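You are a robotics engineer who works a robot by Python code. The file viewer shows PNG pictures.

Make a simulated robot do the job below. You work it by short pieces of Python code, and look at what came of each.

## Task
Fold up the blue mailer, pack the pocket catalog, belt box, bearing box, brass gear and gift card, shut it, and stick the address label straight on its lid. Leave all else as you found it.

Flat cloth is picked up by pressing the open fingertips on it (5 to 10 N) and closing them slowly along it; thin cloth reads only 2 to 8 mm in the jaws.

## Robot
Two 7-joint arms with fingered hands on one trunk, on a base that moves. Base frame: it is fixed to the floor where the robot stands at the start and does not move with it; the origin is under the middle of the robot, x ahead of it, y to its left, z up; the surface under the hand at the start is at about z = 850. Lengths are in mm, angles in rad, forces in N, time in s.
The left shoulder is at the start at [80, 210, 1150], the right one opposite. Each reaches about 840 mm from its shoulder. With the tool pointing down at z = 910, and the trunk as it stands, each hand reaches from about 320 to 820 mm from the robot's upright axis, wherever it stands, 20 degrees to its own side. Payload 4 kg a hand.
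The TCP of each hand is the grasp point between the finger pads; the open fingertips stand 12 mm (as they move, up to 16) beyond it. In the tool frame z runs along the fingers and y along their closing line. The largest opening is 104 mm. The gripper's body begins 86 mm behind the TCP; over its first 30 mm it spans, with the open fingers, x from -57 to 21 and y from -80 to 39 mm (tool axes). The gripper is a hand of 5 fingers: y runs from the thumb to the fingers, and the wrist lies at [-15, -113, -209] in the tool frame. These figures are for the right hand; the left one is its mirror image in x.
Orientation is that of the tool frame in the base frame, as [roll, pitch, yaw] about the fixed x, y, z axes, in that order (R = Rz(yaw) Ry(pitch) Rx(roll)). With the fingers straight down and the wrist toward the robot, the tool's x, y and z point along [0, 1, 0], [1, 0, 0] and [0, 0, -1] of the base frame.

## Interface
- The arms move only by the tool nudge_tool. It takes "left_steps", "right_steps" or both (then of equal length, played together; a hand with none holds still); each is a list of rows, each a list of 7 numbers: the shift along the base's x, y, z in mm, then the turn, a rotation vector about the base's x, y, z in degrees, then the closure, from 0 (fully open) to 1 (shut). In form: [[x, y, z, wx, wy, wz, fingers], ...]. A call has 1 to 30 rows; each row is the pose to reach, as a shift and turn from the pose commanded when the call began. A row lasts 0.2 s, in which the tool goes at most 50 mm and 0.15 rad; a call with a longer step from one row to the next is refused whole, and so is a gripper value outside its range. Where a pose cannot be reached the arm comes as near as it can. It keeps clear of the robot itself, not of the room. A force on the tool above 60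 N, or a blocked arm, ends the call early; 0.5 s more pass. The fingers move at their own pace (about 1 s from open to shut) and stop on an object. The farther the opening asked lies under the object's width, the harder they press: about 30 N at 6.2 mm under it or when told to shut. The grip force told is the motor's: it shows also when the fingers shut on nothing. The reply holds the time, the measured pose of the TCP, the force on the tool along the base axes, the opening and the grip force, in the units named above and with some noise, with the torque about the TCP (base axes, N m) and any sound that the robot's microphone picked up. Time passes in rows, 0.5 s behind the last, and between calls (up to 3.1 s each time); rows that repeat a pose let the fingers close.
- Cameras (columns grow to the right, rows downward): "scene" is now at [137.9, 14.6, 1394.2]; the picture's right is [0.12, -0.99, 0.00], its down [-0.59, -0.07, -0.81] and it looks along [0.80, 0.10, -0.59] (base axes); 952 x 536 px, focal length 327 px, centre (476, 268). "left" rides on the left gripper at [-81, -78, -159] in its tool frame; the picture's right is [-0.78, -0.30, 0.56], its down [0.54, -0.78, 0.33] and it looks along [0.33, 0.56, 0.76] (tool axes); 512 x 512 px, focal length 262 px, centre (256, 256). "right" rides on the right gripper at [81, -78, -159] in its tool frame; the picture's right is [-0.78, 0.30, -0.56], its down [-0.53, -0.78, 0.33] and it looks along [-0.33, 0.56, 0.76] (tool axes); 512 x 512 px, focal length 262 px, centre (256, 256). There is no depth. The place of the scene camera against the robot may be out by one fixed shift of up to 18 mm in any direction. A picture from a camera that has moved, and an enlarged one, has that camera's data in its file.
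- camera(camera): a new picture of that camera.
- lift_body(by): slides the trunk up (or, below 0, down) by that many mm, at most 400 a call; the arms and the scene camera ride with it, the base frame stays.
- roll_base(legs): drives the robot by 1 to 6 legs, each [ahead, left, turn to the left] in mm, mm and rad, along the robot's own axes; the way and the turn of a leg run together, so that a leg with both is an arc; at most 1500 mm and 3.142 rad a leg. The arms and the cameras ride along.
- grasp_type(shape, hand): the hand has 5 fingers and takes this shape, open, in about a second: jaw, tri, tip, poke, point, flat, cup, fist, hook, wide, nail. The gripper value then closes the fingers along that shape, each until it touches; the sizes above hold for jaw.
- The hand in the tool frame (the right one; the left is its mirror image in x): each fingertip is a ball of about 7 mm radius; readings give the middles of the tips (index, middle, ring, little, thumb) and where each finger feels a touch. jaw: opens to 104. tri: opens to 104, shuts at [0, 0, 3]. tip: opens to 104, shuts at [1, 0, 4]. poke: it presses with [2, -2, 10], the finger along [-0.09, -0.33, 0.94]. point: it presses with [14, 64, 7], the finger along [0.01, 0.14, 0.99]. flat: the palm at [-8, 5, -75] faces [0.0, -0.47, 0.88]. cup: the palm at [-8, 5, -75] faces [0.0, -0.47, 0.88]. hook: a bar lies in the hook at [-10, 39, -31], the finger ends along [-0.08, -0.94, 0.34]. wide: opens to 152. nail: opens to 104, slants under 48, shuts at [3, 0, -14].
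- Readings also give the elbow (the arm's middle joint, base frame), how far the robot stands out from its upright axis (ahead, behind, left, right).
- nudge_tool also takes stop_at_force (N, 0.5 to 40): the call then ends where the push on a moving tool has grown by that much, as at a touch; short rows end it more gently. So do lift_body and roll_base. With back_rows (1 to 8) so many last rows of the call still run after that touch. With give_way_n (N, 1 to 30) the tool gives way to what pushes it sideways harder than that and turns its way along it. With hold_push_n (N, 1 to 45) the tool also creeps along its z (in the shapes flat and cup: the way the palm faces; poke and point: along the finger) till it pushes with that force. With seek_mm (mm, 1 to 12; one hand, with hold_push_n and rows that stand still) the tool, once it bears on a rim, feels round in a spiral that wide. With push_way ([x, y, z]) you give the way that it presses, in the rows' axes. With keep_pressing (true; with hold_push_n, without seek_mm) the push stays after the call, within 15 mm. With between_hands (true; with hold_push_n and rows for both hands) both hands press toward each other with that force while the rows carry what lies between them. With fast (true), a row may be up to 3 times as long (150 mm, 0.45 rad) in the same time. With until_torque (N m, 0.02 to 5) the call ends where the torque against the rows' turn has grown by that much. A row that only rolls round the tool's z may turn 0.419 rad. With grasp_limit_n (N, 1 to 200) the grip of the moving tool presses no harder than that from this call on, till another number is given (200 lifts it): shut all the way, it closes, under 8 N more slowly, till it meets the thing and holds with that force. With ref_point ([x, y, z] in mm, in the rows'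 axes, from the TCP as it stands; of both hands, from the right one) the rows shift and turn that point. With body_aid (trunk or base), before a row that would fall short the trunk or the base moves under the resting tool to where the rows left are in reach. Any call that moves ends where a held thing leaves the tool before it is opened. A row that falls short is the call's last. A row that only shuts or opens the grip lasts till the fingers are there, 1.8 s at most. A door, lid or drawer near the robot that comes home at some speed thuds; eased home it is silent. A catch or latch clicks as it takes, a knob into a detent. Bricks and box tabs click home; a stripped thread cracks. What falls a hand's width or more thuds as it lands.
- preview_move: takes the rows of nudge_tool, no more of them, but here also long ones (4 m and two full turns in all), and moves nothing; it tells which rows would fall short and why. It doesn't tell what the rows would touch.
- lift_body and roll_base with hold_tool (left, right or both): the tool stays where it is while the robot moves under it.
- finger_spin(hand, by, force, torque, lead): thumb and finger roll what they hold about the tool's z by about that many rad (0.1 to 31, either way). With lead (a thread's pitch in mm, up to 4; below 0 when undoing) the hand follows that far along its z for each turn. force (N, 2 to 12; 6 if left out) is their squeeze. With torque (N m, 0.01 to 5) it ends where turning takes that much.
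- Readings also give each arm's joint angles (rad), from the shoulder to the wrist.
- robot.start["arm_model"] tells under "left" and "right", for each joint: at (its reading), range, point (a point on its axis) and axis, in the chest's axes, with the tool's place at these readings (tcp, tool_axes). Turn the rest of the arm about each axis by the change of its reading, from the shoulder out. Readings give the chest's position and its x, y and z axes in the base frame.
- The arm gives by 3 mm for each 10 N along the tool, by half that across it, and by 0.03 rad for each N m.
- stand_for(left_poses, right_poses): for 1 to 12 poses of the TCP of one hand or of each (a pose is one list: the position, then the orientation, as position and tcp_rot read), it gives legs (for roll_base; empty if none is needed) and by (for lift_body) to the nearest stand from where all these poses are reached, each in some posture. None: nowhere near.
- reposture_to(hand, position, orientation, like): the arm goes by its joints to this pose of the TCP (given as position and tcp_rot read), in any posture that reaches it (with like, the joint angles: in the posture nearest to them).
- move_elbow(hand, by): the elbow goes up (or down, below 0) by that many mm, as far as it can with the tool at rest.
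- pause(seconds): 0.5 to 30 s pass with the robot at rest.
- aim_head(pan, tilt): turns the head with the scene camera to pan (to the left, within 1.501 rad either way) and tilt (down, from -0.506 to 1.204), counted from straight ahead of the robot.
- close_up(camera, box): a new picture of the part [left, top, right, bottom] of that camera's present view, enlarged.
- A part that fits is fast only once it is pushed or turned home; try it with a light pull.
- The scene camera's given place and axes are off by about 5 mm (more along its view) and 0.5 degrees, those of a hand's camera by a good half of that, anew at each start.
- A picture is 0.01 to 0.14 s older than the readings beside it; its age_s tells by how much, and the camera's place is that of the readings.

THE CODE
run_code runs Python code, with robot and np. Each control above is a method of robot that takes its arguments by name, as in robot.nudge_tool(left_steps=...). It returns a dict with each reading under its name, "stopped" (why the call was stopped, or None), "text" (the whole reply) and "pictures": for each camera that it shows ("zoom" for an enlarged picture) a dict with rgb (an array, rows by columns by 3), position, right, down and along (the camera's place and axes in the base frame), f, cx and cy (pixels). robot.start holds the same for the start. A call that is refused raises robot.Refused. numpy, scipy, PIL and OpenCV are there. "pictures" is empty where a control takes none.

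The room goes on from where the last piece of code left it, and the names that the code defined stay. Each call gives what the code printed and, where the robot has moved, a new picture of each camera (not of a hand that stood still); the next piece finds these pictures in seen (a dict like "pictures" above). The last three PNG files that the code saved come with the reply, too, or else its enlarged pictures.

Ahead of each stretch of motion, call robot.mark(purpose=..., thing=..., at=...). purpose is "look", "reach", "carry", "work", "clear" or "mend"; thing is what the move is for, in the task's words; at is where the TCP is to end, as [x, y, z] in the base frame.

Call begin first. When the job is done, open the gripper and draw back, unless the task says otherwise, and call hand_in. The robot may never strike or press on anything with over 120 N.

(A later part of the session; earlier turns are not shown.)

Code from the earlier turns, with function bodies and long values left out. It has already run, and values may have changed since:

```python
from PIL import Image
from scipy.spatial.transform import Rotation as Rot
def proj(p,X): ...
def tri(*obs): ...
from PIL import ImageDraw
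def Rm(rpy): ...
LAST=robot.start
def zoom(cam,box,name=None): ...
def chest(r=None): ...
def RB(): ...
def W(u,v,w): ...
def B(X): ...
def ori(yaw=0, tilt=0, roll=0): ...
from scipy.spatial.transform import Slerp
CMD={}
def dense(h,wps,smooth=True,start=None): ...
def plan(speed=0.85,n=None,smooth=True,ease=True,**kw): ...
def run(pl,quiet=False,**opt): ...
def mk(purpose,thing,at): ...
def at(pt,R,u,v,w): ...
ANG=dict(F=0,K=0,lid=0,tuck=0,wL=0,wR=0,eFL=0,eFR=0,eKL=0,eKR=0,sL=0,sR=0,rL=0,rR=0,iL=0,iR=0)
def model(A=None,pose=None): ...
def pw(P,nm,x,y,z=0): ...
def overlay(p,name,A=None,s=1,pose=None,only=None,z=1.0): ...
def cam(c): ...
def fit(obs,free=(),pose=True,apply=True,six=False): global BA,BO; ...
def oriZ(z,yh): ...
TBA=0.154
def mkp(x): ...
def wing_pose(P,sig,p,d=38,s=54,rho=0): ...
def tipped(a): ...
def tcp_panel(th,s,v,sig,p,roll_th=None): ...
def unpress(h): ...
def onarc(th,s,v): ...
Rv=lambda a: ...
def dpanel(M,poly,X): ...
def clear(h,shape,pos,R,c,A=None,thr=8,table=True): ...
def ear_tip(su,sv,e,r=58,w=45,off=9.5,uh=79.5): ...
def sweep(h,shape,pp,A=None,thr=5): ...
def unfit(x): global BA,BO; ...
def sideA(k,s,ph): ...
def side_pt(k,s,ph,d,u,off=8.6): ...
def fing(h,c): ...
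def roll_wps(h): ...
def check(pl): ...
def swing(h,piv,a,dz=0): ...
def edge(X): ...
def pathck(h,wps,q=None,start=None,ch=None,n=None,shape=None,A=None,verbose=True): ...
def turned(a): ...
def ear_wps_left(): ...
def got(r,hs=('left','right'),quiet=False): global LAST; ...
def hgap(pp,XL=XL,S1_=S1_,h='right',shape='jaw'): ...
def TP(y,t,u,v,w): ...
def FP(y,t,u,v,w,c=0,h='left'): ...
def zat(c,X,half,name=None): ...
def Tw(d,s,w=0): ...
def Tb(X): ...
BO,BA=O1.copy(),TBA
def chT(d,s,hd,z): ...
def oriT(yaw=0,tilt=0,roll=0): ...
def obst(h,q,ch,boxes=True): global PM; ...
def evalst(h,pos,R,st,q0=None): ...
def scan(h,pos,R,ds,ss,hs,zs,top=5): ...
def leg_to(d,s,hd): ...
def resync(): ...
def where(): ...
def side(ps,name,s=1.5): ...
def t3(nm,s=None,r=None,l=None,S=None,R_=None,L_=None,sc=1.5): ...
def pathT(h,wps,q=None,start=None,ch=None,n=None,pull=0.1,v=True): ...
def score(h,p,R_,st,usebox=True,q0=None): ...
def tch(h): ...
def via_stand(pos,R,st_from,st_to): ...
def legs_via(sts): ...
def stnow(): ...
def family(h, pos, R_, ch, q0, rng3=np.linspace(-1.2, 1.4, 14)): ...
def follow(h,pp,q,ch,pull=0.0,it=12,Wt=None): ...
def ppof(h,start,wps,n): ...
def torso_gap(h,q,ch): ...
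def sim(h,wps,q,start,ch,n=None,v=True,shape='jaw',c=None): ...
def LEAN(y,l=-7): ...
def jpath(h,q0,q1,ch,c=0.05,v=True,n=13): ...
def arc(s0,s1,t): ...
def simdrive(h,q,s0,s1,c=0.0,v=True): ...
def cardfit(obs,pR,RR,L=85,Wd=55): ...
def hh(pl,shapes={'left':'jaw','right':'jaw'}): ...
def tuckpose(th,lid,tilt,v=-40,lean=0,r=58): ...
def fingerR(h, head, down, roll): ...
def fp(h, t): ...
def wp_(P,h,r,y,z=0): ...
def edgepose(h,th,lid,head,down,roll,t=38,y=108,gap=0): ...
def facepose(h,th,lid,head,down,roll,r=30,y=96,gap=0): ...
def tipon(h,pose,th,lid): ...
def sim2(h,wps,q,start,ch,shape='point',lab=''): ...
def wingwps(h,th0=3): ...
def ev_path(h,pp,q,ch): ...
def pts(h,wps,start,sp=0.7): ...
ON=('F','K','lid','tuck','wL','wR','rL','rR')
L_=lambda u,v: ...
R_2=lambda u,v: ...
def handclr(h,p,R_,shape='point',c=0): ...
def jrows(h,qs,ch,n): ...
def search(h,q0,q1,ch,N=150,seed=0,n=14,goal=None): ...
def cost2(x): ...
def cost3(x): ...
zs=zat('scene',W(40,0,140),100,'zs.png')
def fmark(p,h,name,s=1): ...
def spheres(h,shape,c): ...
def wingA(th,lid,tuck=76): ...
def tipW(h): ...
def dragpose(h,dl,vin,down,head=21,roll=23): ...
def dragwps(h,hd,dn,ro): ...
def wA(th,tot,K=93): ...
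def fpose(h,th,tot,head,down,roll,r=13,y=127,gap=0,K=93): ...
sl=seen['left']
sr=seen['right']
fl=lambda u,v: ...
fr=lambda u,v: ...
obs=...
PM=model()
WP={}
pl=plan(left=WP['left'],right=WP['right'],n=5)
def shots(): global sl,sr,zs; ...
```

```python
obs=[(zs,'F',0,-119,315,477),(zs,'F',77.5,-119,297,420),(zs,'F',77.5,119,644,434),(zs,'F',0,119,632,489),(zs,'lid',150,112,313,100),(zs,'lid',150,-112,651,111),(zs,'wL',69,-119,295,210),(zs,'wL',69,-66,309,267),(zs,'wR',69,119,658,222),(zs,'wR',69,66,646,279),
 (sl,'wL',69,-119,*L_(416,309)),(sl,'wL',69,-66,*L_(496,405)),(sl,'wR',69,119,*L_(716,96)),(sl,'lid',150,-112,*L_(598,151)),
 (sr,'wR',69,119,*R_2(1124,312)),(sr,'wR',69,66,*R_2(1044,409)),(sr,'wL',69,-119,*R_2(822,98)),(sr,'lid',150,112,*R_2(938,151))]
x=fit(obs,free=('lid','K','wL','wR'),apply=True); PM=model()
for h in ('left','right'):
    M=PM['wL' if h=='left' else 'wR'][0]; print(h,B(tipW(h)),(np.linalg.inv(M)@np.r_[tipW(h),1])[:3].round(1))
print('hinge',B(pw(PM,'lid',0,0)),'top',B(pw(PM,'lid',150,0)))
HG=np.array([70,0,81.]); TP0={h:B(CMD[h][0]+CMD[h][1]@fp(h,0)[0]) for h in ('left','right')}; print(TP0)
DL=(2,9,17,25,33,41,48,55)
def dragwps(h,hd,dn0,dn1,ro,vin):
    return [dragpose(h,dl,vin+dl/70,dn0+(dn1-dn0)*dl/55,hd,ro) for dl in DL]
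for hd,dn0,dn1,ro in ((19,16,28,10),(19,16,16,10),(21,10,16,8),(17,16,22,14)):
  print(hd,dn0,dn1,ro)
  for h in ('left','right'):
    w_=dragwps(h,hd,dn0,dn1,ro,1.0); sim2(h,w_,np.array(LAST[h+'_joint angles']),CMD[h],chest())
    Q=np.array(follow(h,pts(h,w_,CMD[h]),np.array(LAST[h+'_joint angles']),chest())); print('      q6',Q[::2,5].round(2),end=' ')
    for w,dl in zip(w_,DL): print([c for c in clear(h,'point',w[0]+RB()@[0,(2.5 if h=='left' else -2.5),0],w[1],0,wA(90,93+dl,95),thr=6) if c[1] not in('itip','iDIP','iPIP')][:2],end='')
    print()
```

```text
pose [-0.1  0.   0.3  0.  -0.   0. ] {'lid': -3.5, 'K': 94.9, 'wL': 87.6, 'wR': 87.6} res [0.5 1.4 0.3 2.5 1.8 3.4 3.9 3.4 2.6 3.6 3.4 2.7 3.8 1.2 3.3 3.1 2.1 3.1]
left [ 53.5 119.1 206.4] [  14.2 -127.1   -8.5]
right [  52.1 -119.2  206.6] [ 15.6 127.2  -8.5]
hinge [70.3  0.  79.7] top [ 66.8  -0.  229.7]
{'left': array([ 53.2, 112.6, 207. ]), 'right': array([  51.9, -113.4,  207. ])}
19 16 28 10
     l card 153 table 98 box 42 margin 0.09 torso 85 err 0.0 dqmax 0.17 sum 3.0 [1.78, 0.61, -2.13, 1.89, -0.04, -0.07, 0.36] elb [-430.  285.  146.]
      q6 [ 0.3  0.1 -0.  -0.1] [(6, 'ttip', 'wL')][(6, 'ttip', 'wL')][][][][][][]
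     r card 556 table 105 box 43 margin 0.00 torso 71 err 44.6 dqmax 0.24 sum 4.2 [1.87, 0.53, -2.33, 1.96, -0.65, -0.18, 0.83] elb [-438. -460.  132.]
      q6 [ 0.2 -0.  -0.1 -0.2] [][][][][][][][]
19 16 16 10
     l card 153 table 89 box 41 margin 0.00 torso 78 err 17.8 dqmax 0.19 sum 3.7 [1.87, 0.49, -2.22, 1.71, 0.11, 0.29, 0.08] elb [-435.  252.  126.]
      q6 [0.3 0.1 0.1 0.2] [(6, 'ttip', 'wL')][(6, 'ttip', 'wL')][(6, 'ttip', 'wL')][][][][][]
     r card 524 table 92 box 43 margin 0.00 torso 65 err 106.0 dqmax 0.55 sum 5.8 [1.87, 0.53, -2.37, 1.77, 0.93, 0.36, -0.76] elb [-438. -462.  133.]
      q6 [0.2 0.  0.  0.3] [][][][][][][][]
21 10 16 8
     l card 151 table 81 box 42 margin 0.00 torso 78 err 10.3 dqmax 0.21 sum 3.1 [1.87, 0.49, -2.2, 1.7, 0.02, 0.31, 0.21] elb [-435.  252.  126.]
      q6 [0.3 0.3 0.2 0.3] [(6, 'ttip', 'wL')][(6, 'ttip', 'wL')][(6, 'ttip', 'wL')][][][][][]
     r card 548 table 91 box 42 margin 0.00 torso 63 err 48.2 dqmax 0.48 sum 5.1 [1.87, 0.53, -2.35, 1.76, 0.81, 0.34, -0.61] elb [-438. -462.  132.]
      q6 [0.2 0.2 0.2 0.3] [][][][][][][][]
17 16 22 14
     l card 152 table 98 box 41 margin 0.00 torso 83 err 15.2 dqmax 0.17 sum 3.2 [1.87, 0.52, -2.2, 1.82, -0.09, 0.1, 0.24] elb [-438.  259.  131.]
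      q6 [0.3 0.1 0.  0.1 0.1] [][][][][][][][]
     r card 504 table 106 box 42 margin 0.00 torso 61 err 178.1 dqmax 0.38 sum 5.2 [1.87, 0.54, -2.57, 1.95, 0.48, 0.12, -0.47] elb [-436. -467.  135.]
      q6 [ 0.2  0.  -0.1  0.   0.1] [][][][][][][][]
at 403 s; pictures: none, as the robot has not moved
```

```python
for hd,dn0,dn1,ro in ((33,16,28,-16),(31,16,30,-12),(35,16,28,-20)):
  print(hd,dn0,dn1,ro)
  for h in ('left','right'):
    w_=dragwps(h,hd,dn0,dn1,ro,1.0); sim2(h,w_,np.array(LAST[h+'_joint angles']),CMD[h],chest())
    Q=np.array(follow(h,pts(h,w_,CMD[h]),np.array(LAST[h+'_joint angles']),chest())); print('      q6',Q[::2,5].round(2),end=' ')
    for w,dl in zip(w_,DL): print([c for c in clear(h,'point',w[0]+RB()@[0,(3 if h=='left' else -3),0],w[1],0,wA(90,92+dl,95),thr=8) if c[1] not in('itip','iDIP','iPIP')][:2],end='')
    print()
z1=zat('scene',W(20,140,190),24); z2=zat('right',W(20,140,190),60)
def hm(p,h,name):
    pos=np.array(LAST[h+'_position']); R_=Rm(LAST[h+'_tcp_rot']); n,S_=spheres(h,'point',0)
    im=Image.fromarray(p['rgb']); d=ImageDraw.Draw(im)
    for nm,s in zip(n,S_):
        X=pos+R_@s[:3]; zz=(X-p['position'])@p['along']; u,v=proj(p,X); q=s[3]*p['f']/zz
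        if nm[0] in 'it': d.ellipse([u-q,v-q,u+q,v+q],outline=(255,0,0)); d.text((u,v),nm,fill=(255,255,0))
    im.save(name)
hm(z1,'left','z1.png'); hm(zoom('left',[140,170,320,350]),'left','z2.png')
```

```text
33 16 28 -16
     l card 150 table 97 box 40 margin 0.18 torso 97 err 0.0 dqmax 0.13 sum 2.4 [1.69, 0.7, -2.1, 1.86, 0.16, -0.02, 0.64] elb [-417.  309.  162.]
      q6 [ 0.3  0.2  0.1  0.  -0. ] [(3, 'tIP', 'wL'), (6, 'ttip', 'wL')][(3, 'tIP', 'wL'), (6, 'ttip', 'wL')][(4, 'tIP', 'wL'), (7, 'ttip', 'wL')][(8, 'tIP', 'wL')][][][][]
     r card 572 table 103 box 39 margin 0.00 torso 82 err 23.8 dqmax 0.18 sum 2.8 [1.87, 0.54, -2.28, 1.93, -0.06, -0.12, 0.67] elb [-439. -462.  133.]
      q6 [ 0.2  0.1  0.  -0.1 -0.1] [(4, 'tIP', 'wR'), (6, 'ttip', 'wR')][(4, 'tIP', 'wR'), (6, 'ttip', 'wR')][(5, 'tIP', 'wR')][][][][][]
31 16 30 -12
     l card 151 table 97 box 41 margin 0.19 torso 95 err 0.0 dqmax 0.14 sum 2.4 [1.68, 0.71, -2.09, 1.89, 0.14, -0.08, 0.61] elb [-415.  312.  165.]
      q6 [ 0.3  0.2  0.1 -0.1 -0.1] [(4, 'tIP', 'wL'), (6, 'ttip', 'wL')][(4, 'tIP', 'wL'), (6, 'ttip', 'wL')][(5, 'tIP', 'wL'), (7, 'ttip', 'wL')][][][][][]
     r card 569 table 103 box 40 margin 0.00 torso 80 err 12.3 dqmax 0.18 sum 2.8 [1.87, 0.54, -2.26, 1.96, -0.06, -0.18, 0.61] elb [-440. -464.  134.]
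      q6 [ 0.2  0.1 -0.1 -0.2 -0.2] [(4, 'tIP', 'wR'), (6, 'ttip', 'wR')][(5, 'tIP', 'wR'), (6, 'ttip', 'wR')][(5, 'tIP', 'wR')][][][][][]
35 16 28 -20
     l card 149 table 97 box 40 margin 0.19 torso 99 err 0.0 dqmax 0.12 sum 2.4 [1.68, 0.72, -2.1, 1.86, 0.19, -0.03, 0.68] elb [-414.  313.  166.]
      q6 [ 0.3  0.2  0.1  0.  -0. ] [(2, 'tIP', 'wL'), (6, 'ttip', 'wL')][(2, 'tIP', 'wL'), (6, 'ttip', 'wL')][(3, 'tIP', 'wL'), (7, 'ttip', 'wL')][][][][][]
     r card 574 table 103 box 38 margin 0.00 torso 84 err 16.2 dqmax 0.17 sum 2.8 [1.87, 0.55, -2.27, 1.93, 0.01, -0.13, 0.67] elb [-440. -464.  134.]
      q6 [ 0.2  0.1  0.  -0.1 -0.1] [(3, 'tIP', 'wR'), (6, 'ttip', 'wR')][(3, 'tIP', 'wR'), (6, 'ttip', 'wR')][(4, 'tIP', 'wR')][][][][][]
at 404 s; pictures: z1.png, z2.png
```

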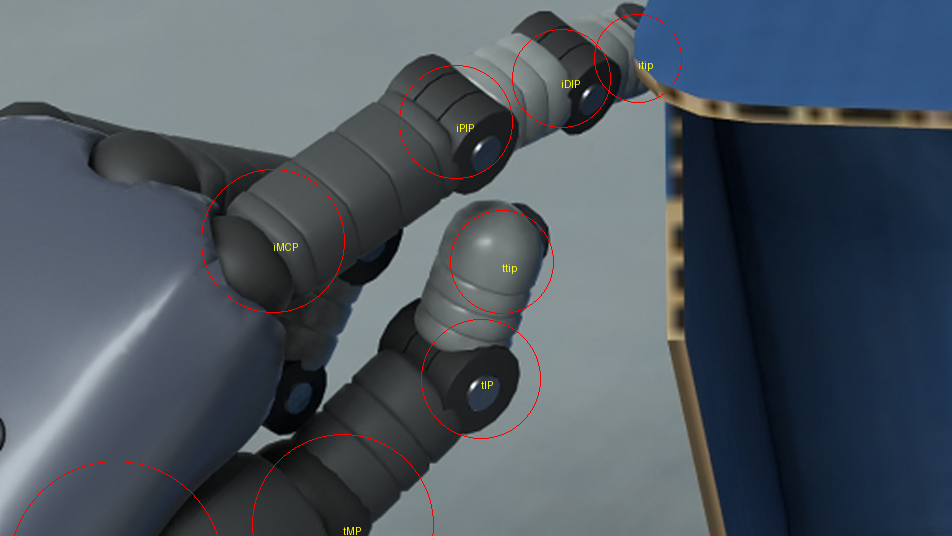

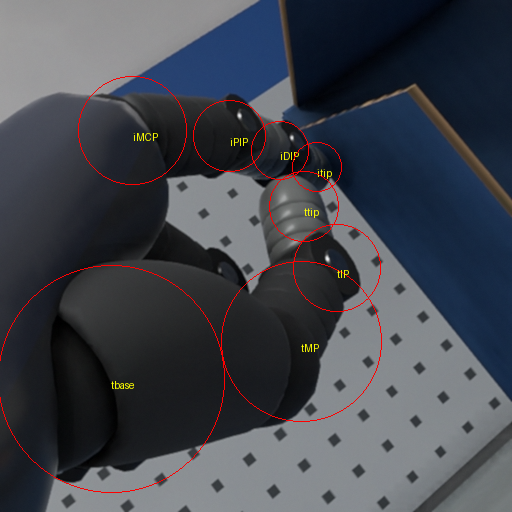

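```python
NAIL=np.array([3.3+0.5,4.3*0.97+8*0.244,8*0.968-4.3*0.244])
def dragwps(h,hd0,hd1,dn0,dn1,ro0,ro1,vin):
    return [dragpose(h,dl,vin+dl/70,dn0+(dn1-dn0)*dl/55,hd0+(hd1-hd0)*dl/55,ro0+(ro1-ro0)*dl/55) for dl in DL]
print('now',(CMD['right'][1]@NAIL)@RB()[:,1])
for par in ((33,42,16,34,-14,-32),(33,46,16,40,-14,-42),(33,40,16,42,-14,-34),(33,48,16,30,-14,-38)):
  print(par)
  for h in ('left','right'):
    w_=dragwps(h,*par,1.0); sim2(h,w_,np.array(LAST[h+'_joint angles']),CMD[h],chest())
    Q=np.array(follow(h,pts(h,w_,CMD[h]),np.array(LAST[h+'_joint angles']),chest())); print('      q6',Q[::2,5].round(2),end=' ')
    for w,dl in zip(w_,DL): print([c for c in clear(h,'point',w[0]+RB()@[0,(3 if h=='left' else -3),0],w[1],0,wA(90,92+dl,95),thr=8) if c[1] not in('itip','iDIP','iPIP')][:1],end='')
    print()
  print('   nail',[round(float((w[1]@NAIL)@RB()[:,1]),1) for w in w_],'cam',B(w_[-1][0]+w_[-1][1]@[81,-78,-159]))
```

```text
now 8.122034695861117
(33, 42, 16, 34, -14, -32)
     l card 149 table 97 box 42 margin 0.33 torso 99 err 0.0 dqmax 0.10 sum 2.7 [1.54, 0.88, -2.02, 1.93, 0.36, -0.19, 0.84] elb [-386.  348.  201.]
      q6 [ 0.3  0.2  0.1 -0.1 -0.2] [(4, 'tIP', 'wL')][(4, 'tIP', 'wL')][(5, 'tIP', 'wL')][][][][][]
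     r card 574 table 103 box 41 margin 0.16 torso 85 err 0.0 dqmax 0.12 sum 2.8 [1.71, 0.65, -2.11, 2.01, 0.23, -0.34, 0.75] elb [-420. -496.  152.]
      q6 [ 0.2  0.1 -0.  -0.2 -0.3] [(5, 'tIP', 'wR')][(5, 'tIP', 'wR')][(6, 'tIP', 'wR')][][][][][]
   nail [6.9, 7.0, 7.0, 7.0, 7.0, 7.0, 7.0, 7.0] cam [-253.6 -141.8  206. ]
(33, 46, 16, 40, -14, -42)
     l card 149 table 97 box 42 margin 0.41 torso 99 err 0.0 dqmax 0.08 sum 3.1 [1.45, 0.97, -1.94, 2.0, 0.49, -0.4, 0.95] elb [-364.  362.  221.]
      q6 [ 0.3  0.2  0.1 -0.1 -0.2 -0.4] [(4, 'tIP', 'wL')][(4, 'tIP', 'wL')][(6, 'tIP', 'wL')][][][][][]
     r card 574 table 103 box 42 margin 0.29 torso 86 err 0.0 dqmax 0.09 sum 3.1 [1.58, 0.68, -1.97, 2.08, 0.34, -0.6, 0.84] elb [-397. -504.  156.]
      q6 [ 0.2  0.1 -0.  -0.2 -0.4 -0.6] [(5, 'tIP', 'wR')][(5, 'tIP', 'wR')][(7, 'tIP', 'wR')][][][][][]
   nail [6.9, 6.9, 7.0, 7.0, 6.9, 6.9, 6.9, 6.8] cam [-240.  -136.9  240.3]
(33, 40, 16, 42, -14, -34)
     l card 150 table 97 box 42 margin 0.39 torso 98 err 0.0 dqmax 0.11 sum 3.0 [1.48, 0.88, -1.93, 2.03, 0.39, -0.49, 0.86] elb [-372.  347.  199.]
      q6 [ 0.3  0.2  0.1 -0.2 -0.4 -0.5] [(4, 'tIP', 'wL')][(4, 'tIP', 'wL')][(6, 'tIP', 'wL')][][][][][]
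     r card 574 table 103 box 41 margin 0.26 torso 85 err 0.0 dqmax 0.12 sum 3.0 [1.61, 0.61, -1.99, 2.1, 0.23, -0.67, 0.77] elb [-402. -486.  142.]
      q6 [ 0.2  0.1 -0.1 -0.3 -0.5 -0.7] [(5, 'tIP', 'wR')][(5, 'tIP', 'wR')][(7, 'tIP', 'wR')][][][][][]
   nail [6.9, 6.9, 6.9, 6.9, 6.8, 6.8, 6.7, 6.6] cam [-244.8 -124.4  233. ]
(33, 48, 16, 30, -14, -38)
     l card 149 table 97 box 43 margin 0.37 torso 100 err 0.0 dqmax 0.10 sum 2.7 [1.49, 0.97, -2.05, 1.86, 0.43, -0.02, 0.94] elb [-373.  364.  222.]
      q6 [ 0.3  0.2  0.1  0.  -0. ] [(4, 'tIP', 'wL')][(4, 'tIP', 'wL')][(5, 'tIP', 'wL')][][][][][]
     r card 575 table 103 box 41 margin 0.22 torso 86 err 0.0 dqmax 0.12 sum 2.8 [1.65, 0.75, -2.1, 1.95, 0.33, -0.18, 0.83] elb [-411. -519.  171.]
      q6 [ 0.2  0.1 -0.  -0.1 -0.2] [(5, 'tIP', 'wR')][(5, 'tIP', 'wR')][(6, 'tIP', 'wR')][][][][][]
   nail [6.9, 7.0, 7.0, 7.1, 7.2, 7.2, 7.3, 7.3] cam [-250.8 -159.6  204.5]
at 404 s; pictures: none, as the robot has not moved
```

```python
ROs=(-16,-20,-26,-31,-35,-38,-41,-43)
def dragwps2(h):
    o=[]
    for dl,ro in zip(DL,ROs):
        p,R_=dragpose(h,dl,1.2+dl/70,16+24*dl/55,32+11*dl/55,ro); o.append((p+[0,0,-7*np.radians(6-ro)*0.7],R_))
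    return o
DW={h:dragwps2(h) for h in ('left','right')}
for h in DW:
    sim2(h,DW[h],np.array(LAST[h+'_joint angles']),CMD[h],chest())
    for w,dl in zip(DW[h],DL): print([c for c in clear(h,'point',w[0]+RB()@[0,(3 if h=='left' else -3),0],w[1],0,wA(90,92+dl,95),thr=8) if c[1] not in('itip','iDIP','iPIP')][:1],end='')
    print()
print('   nail',[round(float((w[1]@NAIL)@RB()[:,1]),1) for w in DW['right']])
mk('work','blue mailer: lid',DW['right'][-1][0])
r=run(plan(left=DW['left'][:4],right=DW['right'][:4],n=10))
for h in ('left','right'): print(h,LAST[h+'_fingertips'][0],B(tipW(h)),B(CMD[h][0]+CMD[h][1]@fp(h,0)[0]))
shots()
```

```text
l card 150 table 96 box 41 margin 0.35 torso 96 err 0.0 dqmax 0.09 sum 3.1 [1.52, 0.81, -1.93, 2.02, 0.44, -0.51, 0.87] elb [-382.  333.  182.]
[(2, 'tIP', 'wL')][(2, 'tIP', 'wL')][(2, 'tIP', 'wL')][][][(6, 'tIP', 'tuck')][(5, 'tIP', 'tuck')][]
     r card 570 table 103 box 40 margin 0.18 torso 82 err 0.0 dqmax 0.10 sum 3.2 [1.68, 0.53, -2.03, 2.09, 0.25, -0.67, 0.79] elb [-412. -466.  130.]
[(3, 'tIP', 'wR')][(3, 'tIP', 'wR')][(3, 'tIP', 'wR')][][][(7, 'tIP', 'tuck')][(6, 'tIP', 'tuck')][]
   nail [6.7, 6.7, 6.5, 6.4, 6.4, 6.4, 6.3, 6.3]
t 406.4 stopped:  {}
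L [-44.8 123.5 141.7] yaw -19 roll -25 tilt 44 F [-0.2  0.9  0.6] gap 0.0 grip 0.1 elb [-508.9  389.7  159.3] q [1.45, 0.71, -1.83, 1.89, 0.33, -0.24, 0.79]
R [ -44.6 -120.7  140.1] yaw 19 roll 25 tilt 44 F [-0.8 -1.1 -0.7] gap 0.0 grip 0.1 elb [-499.9 -380.3  120.8] q [1.6, 0.48, -1.91, 1.96, 0.18, -0.35, 0.71]
  touch left [[3.6, 105.6, 189.3], None, None, None, None]
  touch right [[4.0, -102.6, 186.5], None, None, None, None]
  !! left off by [-1.8  3.3  1.9]
left [-17.0, 61.8, 0.2] [ -1.8 111.5 187.7] [  1.6 111.1 184.9]
right [16.9, 60.5, 0.1] [  -2.8 -108.9  185.5] [   0.3 -111.8  184.4]
at 406 s; pictures: scene, right, left, zs.png, zlr.png
```

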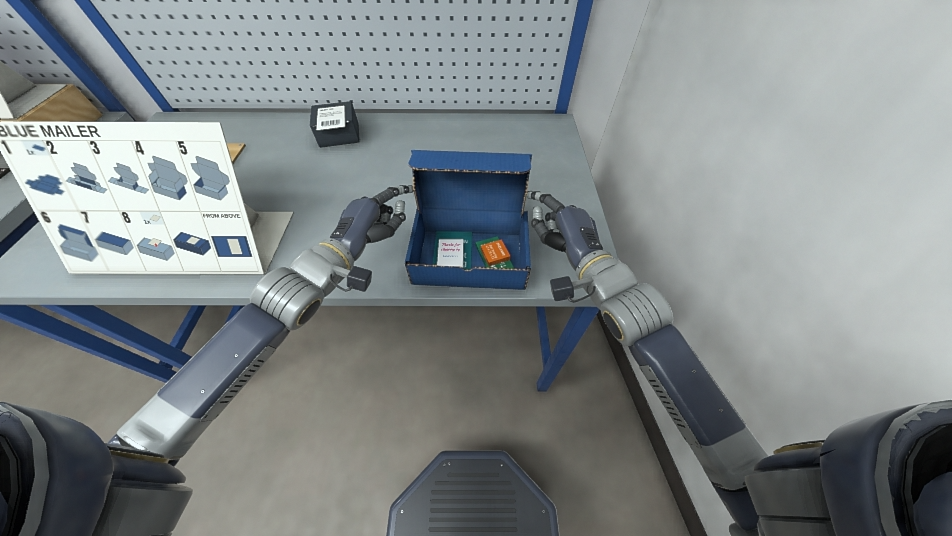

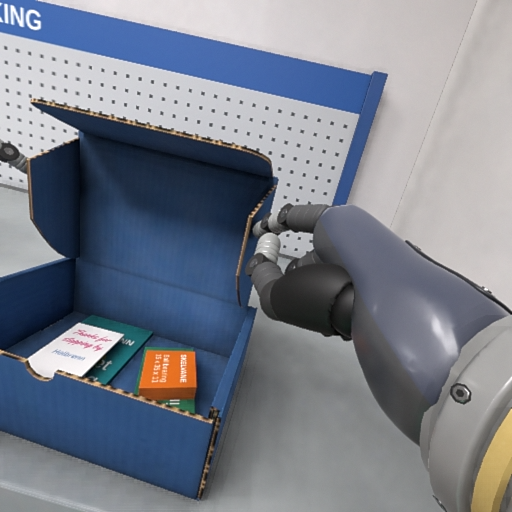

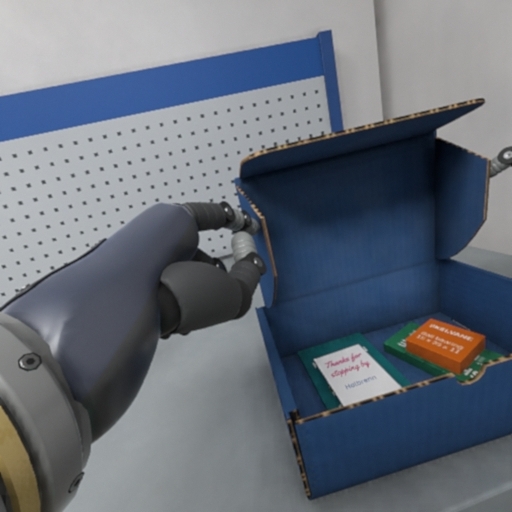

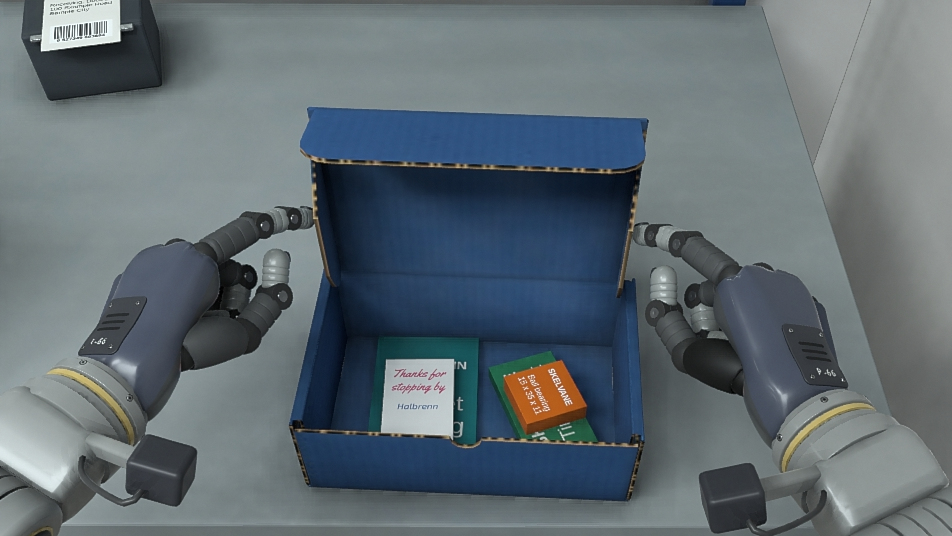

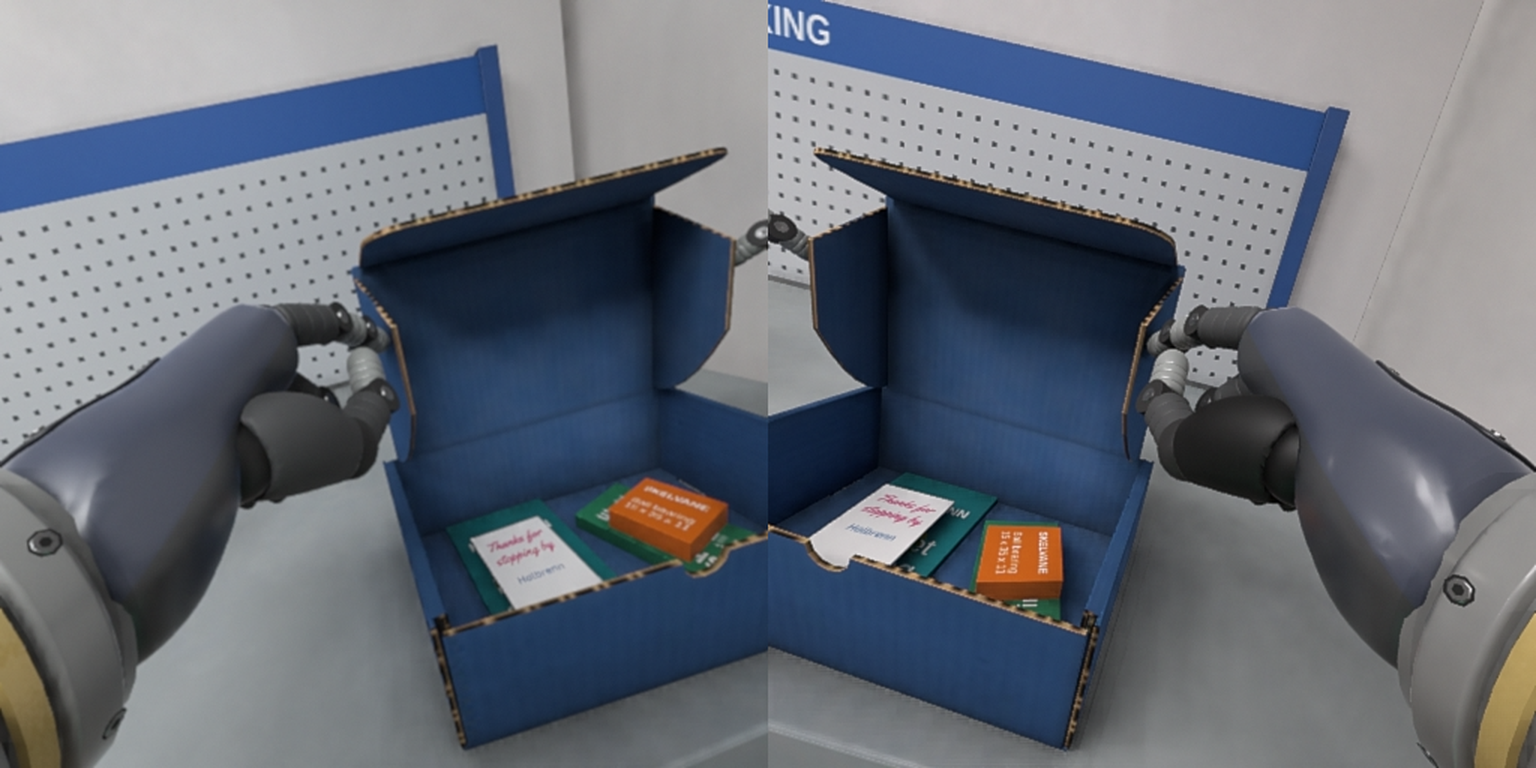

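```python
obs=[(zs,'F',0,-119,309,486),(zs,'F',77.5,-119,292,429),(zs,'F',77.5,119,641,445),(zs,'F',0,119,629,499),(zs,'lid',150,112,308,107),(zs,'lid',150,-112,648,119),(zs,'wL',69,-119,316,222),(zs,'wL',69,-66,330,281),(zs,'wR',69,119,631,233),(zs,'wR',69,66,620,291),(zs,'tuck',72,85,328,162),(zs,'tuck',72,-85,616,171),
 (sl,'wL',69,-119,*L_(393,325)),(sl,'wL',69,-66,*L_(412,414)),(sl,'wR',69,119,*L_(732,239)),(sl,'wR',69,66,*L_(729,328)),(sl,'lid',150,112,*L_(353,269)),(sl,'F',0,-119,*L_(465,748)),(sl,'F',77.5,-119,*L_(442,634)),
 (sr,'wR',69,119,*R_2(1143,324)),(sr,'wR',69,66,*R_2(1126,412)),(sr,'wL',69,-119,*R_2(812,239)),(sr,'wL',69,-66,*R_2(815,328)),(sr,'lid',150,-112,*R_2(1186,269)),(sr,'F',0,119,*R_2(1068,748)),(sr,'F',77.5,119,*R_2(1092,633))]
x=fit(obs,free=('lid','K','wL','wR','tuck','F'),apply=True); PM=model()
for h in ('left','right'):
    M=PM['wL' if h=='left' else 'wR'][0]; print(h,B(tipW(h)),(np.linalg.inv(M)@np.r_[tipW(h),1])[:3].round(1))
print('hinge',B(pw(PM,'lid',0,0)),'top',B(pw(PM,'lid',150,0)),Tb(BO),np.degrees(BA-TBA))
r=robot.pause(seconds=0.5); LAST=r
print({k:np.round(np.array(v)@RB(),2) for k,v in r.items() if 'mean' in k})
overlay(sl,'ovl.png',s=2,only=ON+('base',)); overlay(sr,'ovr.png',s=2,only=ON+('base',))
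```

```text
pose [-10.2   1.8  -0.4   0.    0.   -0. ] {'lid': -0.2, 'K': 92.1, 'wL': 97.9, 'wR': 97.2, 'tuck': 76.7, 'F': 87.1} res [0.9 0.7 1.  3.6 1.3 3.6 3.1 3.9 1.5 1.4 0.9 1.  2.3 2.5 2.  1.9 2.2 3.5 1.5 1.  1.6 1.  0.4 0.9 3.5 2.4]
left [  7.6 109.8 187.7] [  62.2 -110.    -8.4]
right [   8.2 -110.7  185.5] [ 61.7 107.7  -8.5]
hinge [74.1  0.  79.9] top [ 69.    0.  229.9] [107.  -92.4   0. ] -2.9652036321398647
{'left_mean force': array([ 0. ,  0.9, -0.2]), 'right_mean force': array([-0.2, -0.5,  0.2])}
at 407 s; pictures: scene, right, ovl.png, ovr.png
```

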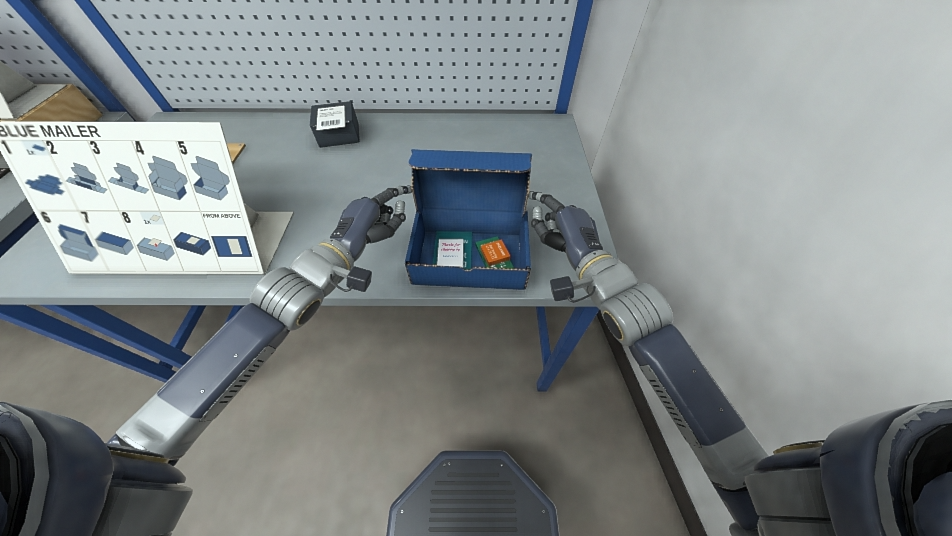

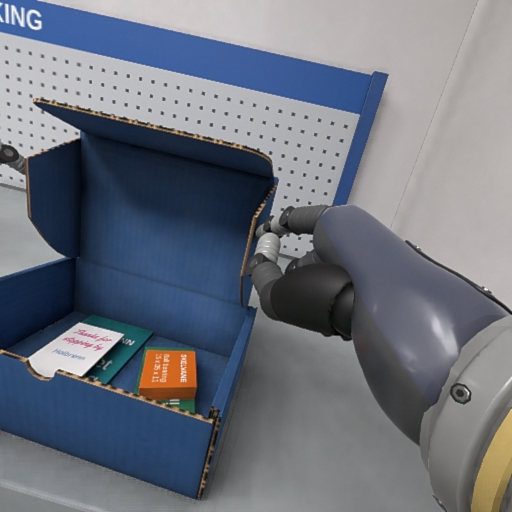

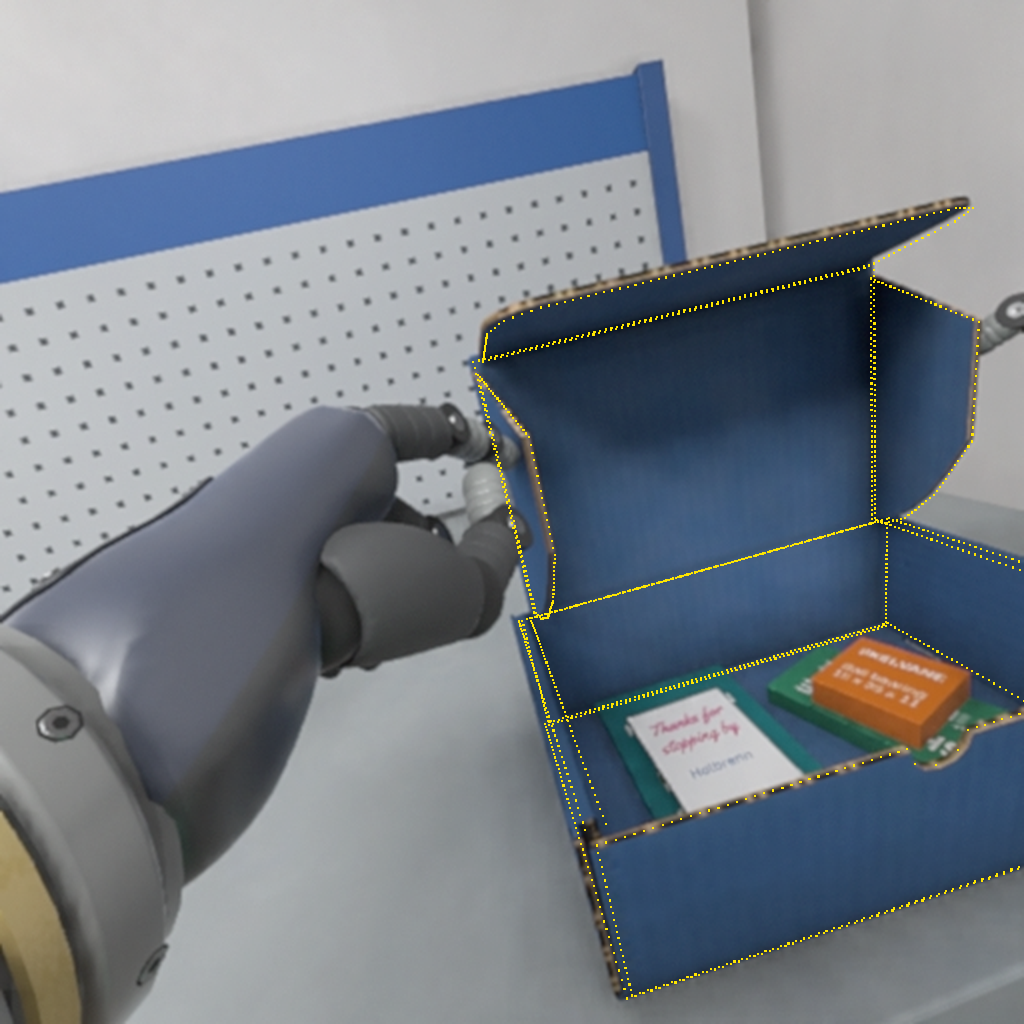

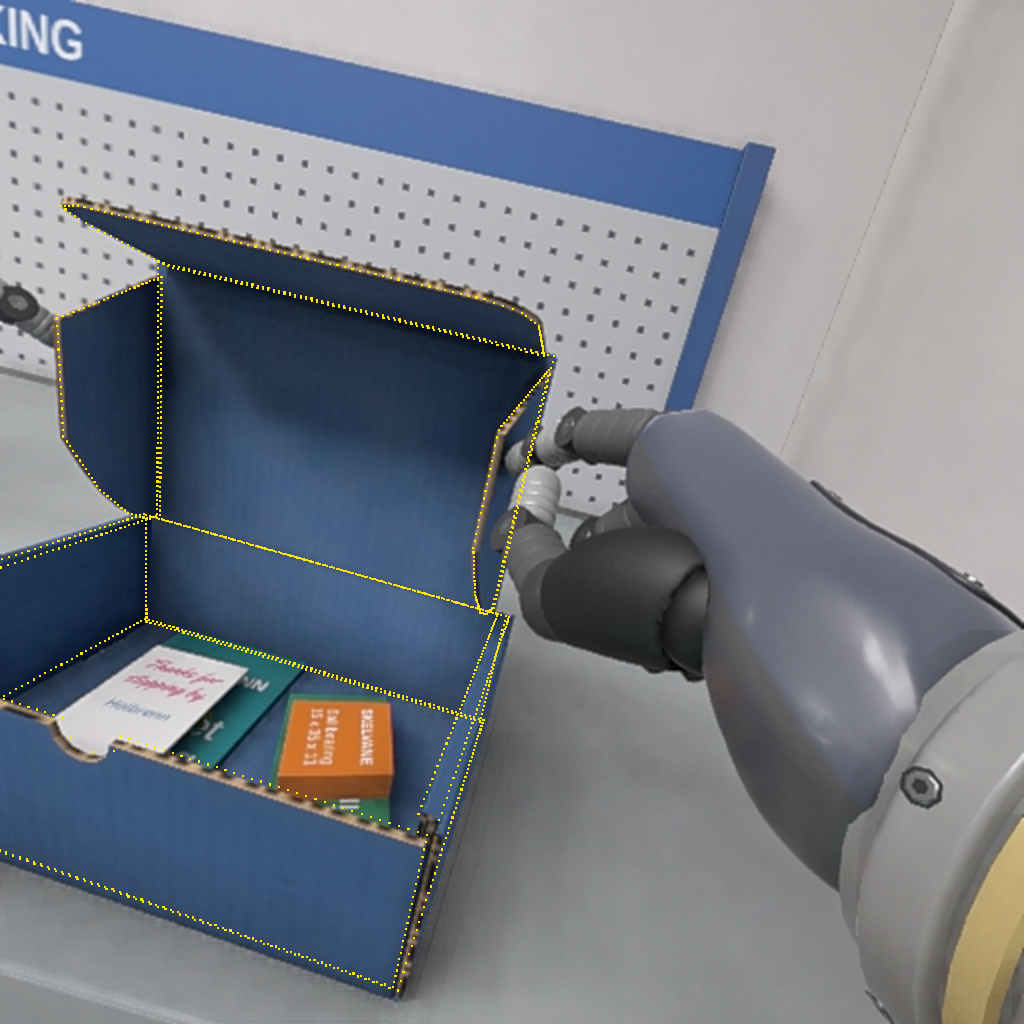

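```python
a1=zat('left',W(60,112,85),43); a2=zat('right',W(60,-112,85),43); a3=zat('right',W(60,112,85),43); a4=zat('left',W(60,-112,85),43)
def gam(p,g=0.6): return np.clip((p['rgb']/255.)**g*255,0,255).astype(np.uint8)
Image.fromarray(np.vstack([np.hstack([gam(a1),gam(a2)]),np.hstack([gam(a3),gam(a4)])])).save('roots.png')
b1=zat('scene',W(50,112,85),23); b2=zat('scene',W(50,-112,85),23)
Image.fromarray(np.vstack([gam(b1),gam(b2)])).save('roots2.png')
```

```text
at 407 s; pictures: roots.png, roots2.png
```

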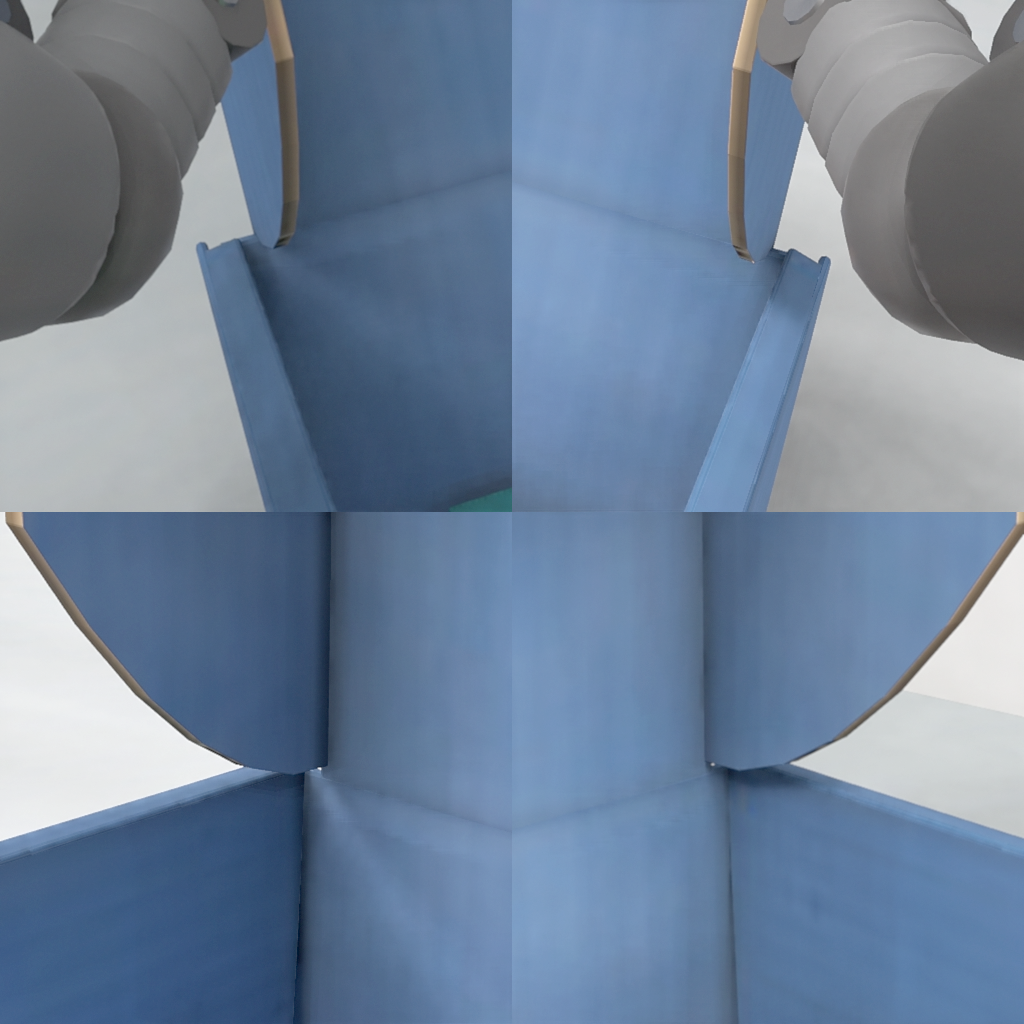

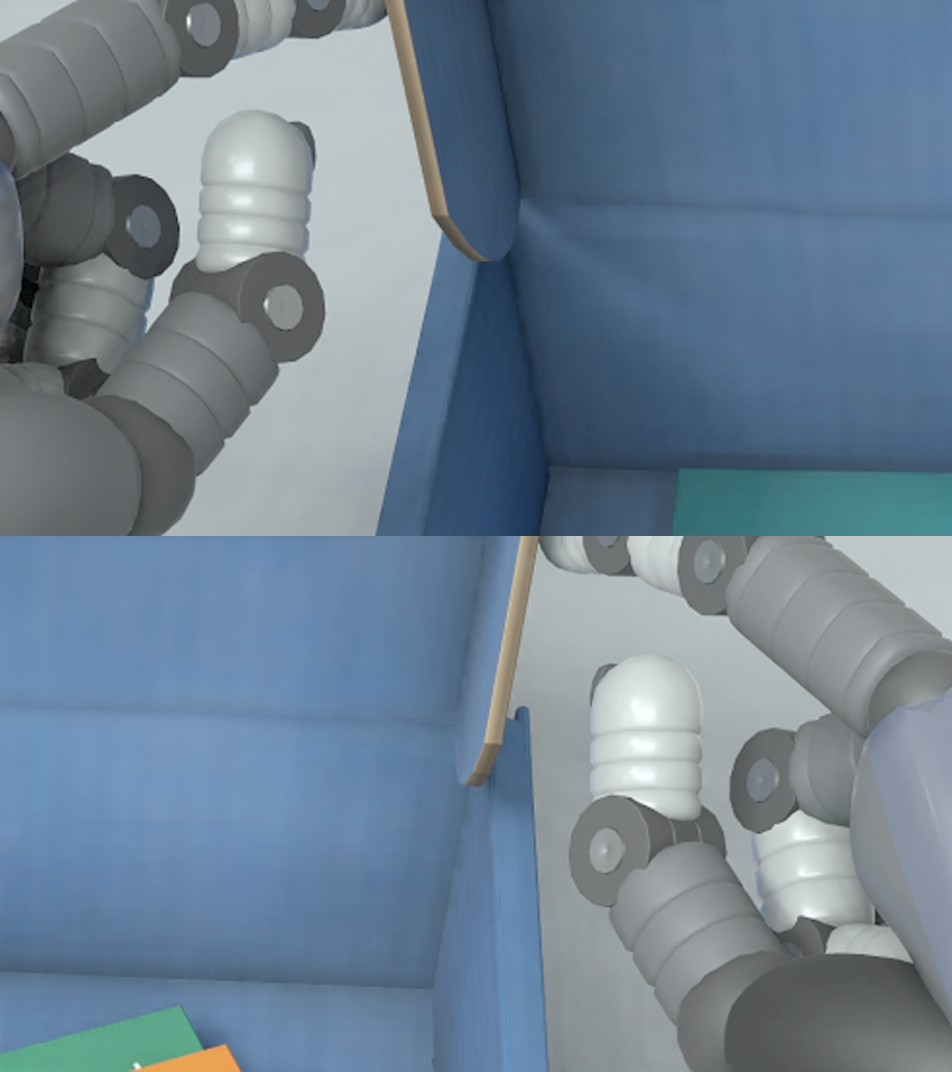

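```python
resync(); ch=chest(); QN={h:np.array(LAST[h+'_joint angles']) for h in ('left','right')}
def fpose(h,th,tot,head,down,roll,r=13,y=127,gap=0,K=92):
    P=model(wA(th,tot,K)); R_=fingerR(h,head,down,roll); c_,rad=fp(h,0)
    return wp_(P,h,r,y,-(rad+1.25+gap))-R_@c_,R_
WP={h:[fpose(h,94,92,37,27,-31,r=42,y=108),fpose(h,104,91,37,27,-31,r=40,y=108),fpose(h,118,90,37,27,-31,r=40,y=108,gap=-1.5)] for h in ('left','right')}
E={}
for h in WP:
    print([B(w[0]+w[1]@fp(h,0)[0]).round().tolist() for w in WP[h]]); E[h]=sim2(h,WP[h],QN[h],CMD[h],ch)
    print([clear(h,'point',*w,0,wA(th,91),thr=6)[:3] for w,th in zip(WP[h],(94,104,118))])
tpL=fp('left',0)[0]; tpR=fp('right',0)[0]
def lidpose(tot,y,v,R_,K=93,gap=0,h='left'):
    P=model({'K':K,'lid':tot-K}); return pw(P,'lid',y,v,-(7.3+1.25+gap))-R_@fp(h,0)[0],R_
ANG.update(wL=86,wR=86); PM=model()
for yw,tl in ((-75,0),(-75,10),(-60,5),(-90,10)):
    print('yaw',yw,tl); Rl=ori(yw,tl)
    R1=fingerR('left',42,32,-25); R2=Rot.from_matrix([R1,Rl]); R2=Slerp([0,1],R2)(0.6).as_matrix()
    go=[(at(tpL,R1,28,140,198),R1),(at(tpL,R2,60,135,250),R2),(at(tpL,Rl,88,70,250),Rl),lidpose(92,136,55,Rl,gap=6)]
    q,e=sim2('left',go,E['left'][0],E['left'][1],ch,lab='go')
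    ev,s=dense('left',go,start=E['left'][1]); print([round(handclr('left',p[0],p[1])) for p in ev(np.linspace(0,1,16))])
    KS=((92,136),(105,134),(120,128),(132,108),(141,85),(148,62))
    ws=[lidpose(t,y,55,Rl) for t,y in KS]
    sim2('left',ws,q,e,ch,lab='push')
    print([[c for c in clear('left','point',*w,0,wA(86,t),thr=6) if c[1]!='itip'][:2] for w,(t,y) in zip(ws,KS)])
```

```text
[[28.0, 116.0, 186.0], [32.0, 109.0, 187.0], [36.0, 97.0, 188.0]]
     l card 232 table 149 box 51 margin 0.47 torso 101 err 0.0 dqmax 0.05 sum 0.7 [1.28, 0.7, -1.69, 1.81, 0.34, -0.27, 0.8] elb [-338.  304.  156.]
[[(0, 'itip', 'wL')], [(0, 'itip', 'wL')], [(-3, 'itip', 'wL')]]
[[28.0, -116.0, 186.0], [32.0, -109.0, 187.0], [36.0, -97.0, 188.0]]
     r card 563 table 148 box 51 margin 0.36 torso 76 err 0.0 dqmax 0.09 sum 0.8 [1.34, 0.42, -1.66, 1.89, 0.17, -0.41, 0.7] elb [-367. -434.  110.]
[[(0, 'itip', 'wR')], [(0, 'itip', 'wR')], [(-3, 'itip', 'wR')]]
yaw -75 0
    go l card 140 table 154 box 44 margin 0.00 torso 80 err 0.0 dqmax 0.21 sum 8.7 [0.21, 1.9, -2.56, 0.59, 0.1, 1.24, 1.72] elb [-106.  178.  495.]
[-3, 5, 19, 22, 24, 26, 28, 29, 28, 25, 20, 16, 20, 22, 19, 1]
    push l card 167 table 173 box -22 margin 0.01 torso 81 err 0.0 dqmax 0.16 sum 1.8 [0.33, 1.89, -2.55, 1.01, 0.11, 0.89, 1.57] elb [-115.  212.  493.]
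[[(0, 'tIP', 'tuck'), (1, 'iDIP', 'lid')], [(3, 'tIP', 'tuck'), (4, 'iDIP', 'lid')], [(1, 'tIP', 'lid'), (1, 'tIP', 'tuck')], [(1, 'tIP', 'lid'), (2, 'tIP', 'wL')], [(6, 'tIP', 'lid')], []]
yaw -75 10
    go l card 118 table 154 box 36 margin 0.04 torso 87 err 0.0 dqmax 0.21 sum 8.0 [0.29, 1.85, -2.53, 0.65, 0.25, 1.19, 1.57] elb [-108.  202.  483.]
[-3, 3, 18, 21, 23, 26, 28, 29, 28, 25, 20, 16, 20, 22, 18, -8]
    push l card 132 table 159 box -9 margin 0.04 torso 89 err 0.0 dqmax 0.15 sum 1.8 [0.42, 1.8, -2.51, 1.0, 0.27, 0.9, 1.37] elb [-118.  238.  469.]
[[(-8, 'tIP', 'tuck'), (-3, 'ttip', 'tuck')], [(-6, 'tIP', 'tuck'), (-2, 'tIP', 'lid')], [(-8, 'tIP', 'lid'), (-7, 'tIP', 'tuck')], [(-7, 'tIP', 'lid'), (-6, 'tIP', 'wL')], [(-2, 'tIP', 'lid'), (-2, 'tIP', 'wL')], [(1, 'tIP', 'lid'), (1, 'tIP', 'wL')]]
yaw -60 5
    go l card 160 table 154 box 37 margin 0.00 torso 81 err 0.1 dqmax 0.21 sum 7.6 [0.33, 2.05, -2.56, 1.0, 0.23, 0.85, 1.8] elb [-135.  205.  537.]
[-3, 1, 17, 20, 22, 24, 27, 28, 28, 25, 20, 16, 20, 21, 17, -6]
    push l card 180 table 166 box -17 margin 0.01 torso 83 err 0.0 dqmax 0.12 sum 1.7 [0.45, 1.95, -2.51, 1.29, 0.25, 0.56, 1.6] elb [-136.  239.  510.]
[[(-7, 'tIP', 'tuck'), (-2, 'ttip', 'tuck')], [(-2, 'tIP', 'tuck'), (2, 'mPIP', 'lid')], [(0, 'tIP', 'tuck'), (0, 'ttip', 'lid')], [(-10, 'tIP', 'lid'), (-8, 'tIP', 'tuck')], [(-6, 'tIP', 'lid'), (1, 'tIP', 'wL')], [(-1, 'tIP', 'lid'), (3, 'tIP', 'wL')]]
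yaw -90 10
    go l card 90 table 154 box -42 margin 0.00 torso 72 err 165.7 dqmax 0.30 sum 9.7 [0.02, 1.49, -2.5, 0.03, 0.19, 1.85, 1.51] elb [-76. 128. 374.]
[-3, 7, 19, 22, 24, 27, 29, 29, 28, 25, 20, 16, 20, 22, 19, -3]
    push l card 118 table 159 box -12 margin 0.00 torso 79 err 28.4 dqmax 0.33 sum 2.8 [0.29, 1.66, -2.51, 0.61, 0.18, 1.28, 1.3] elb [-94. 206. 426.]
[[(-6, 'tIP', 'lid'), (-3, 'tIP', 'tuck')], [(-4, 'tIP', 'lid'), (-2, 'tIP', 'tuck')], [(1, 'tIP', 'lid'), (1, 'tIP', 'wL')], [(4, 'tIP', 'lid'), (4, 'tIP', 'wL')], [], []]
at 407 s; pictures: none, as the robot has not moved
```

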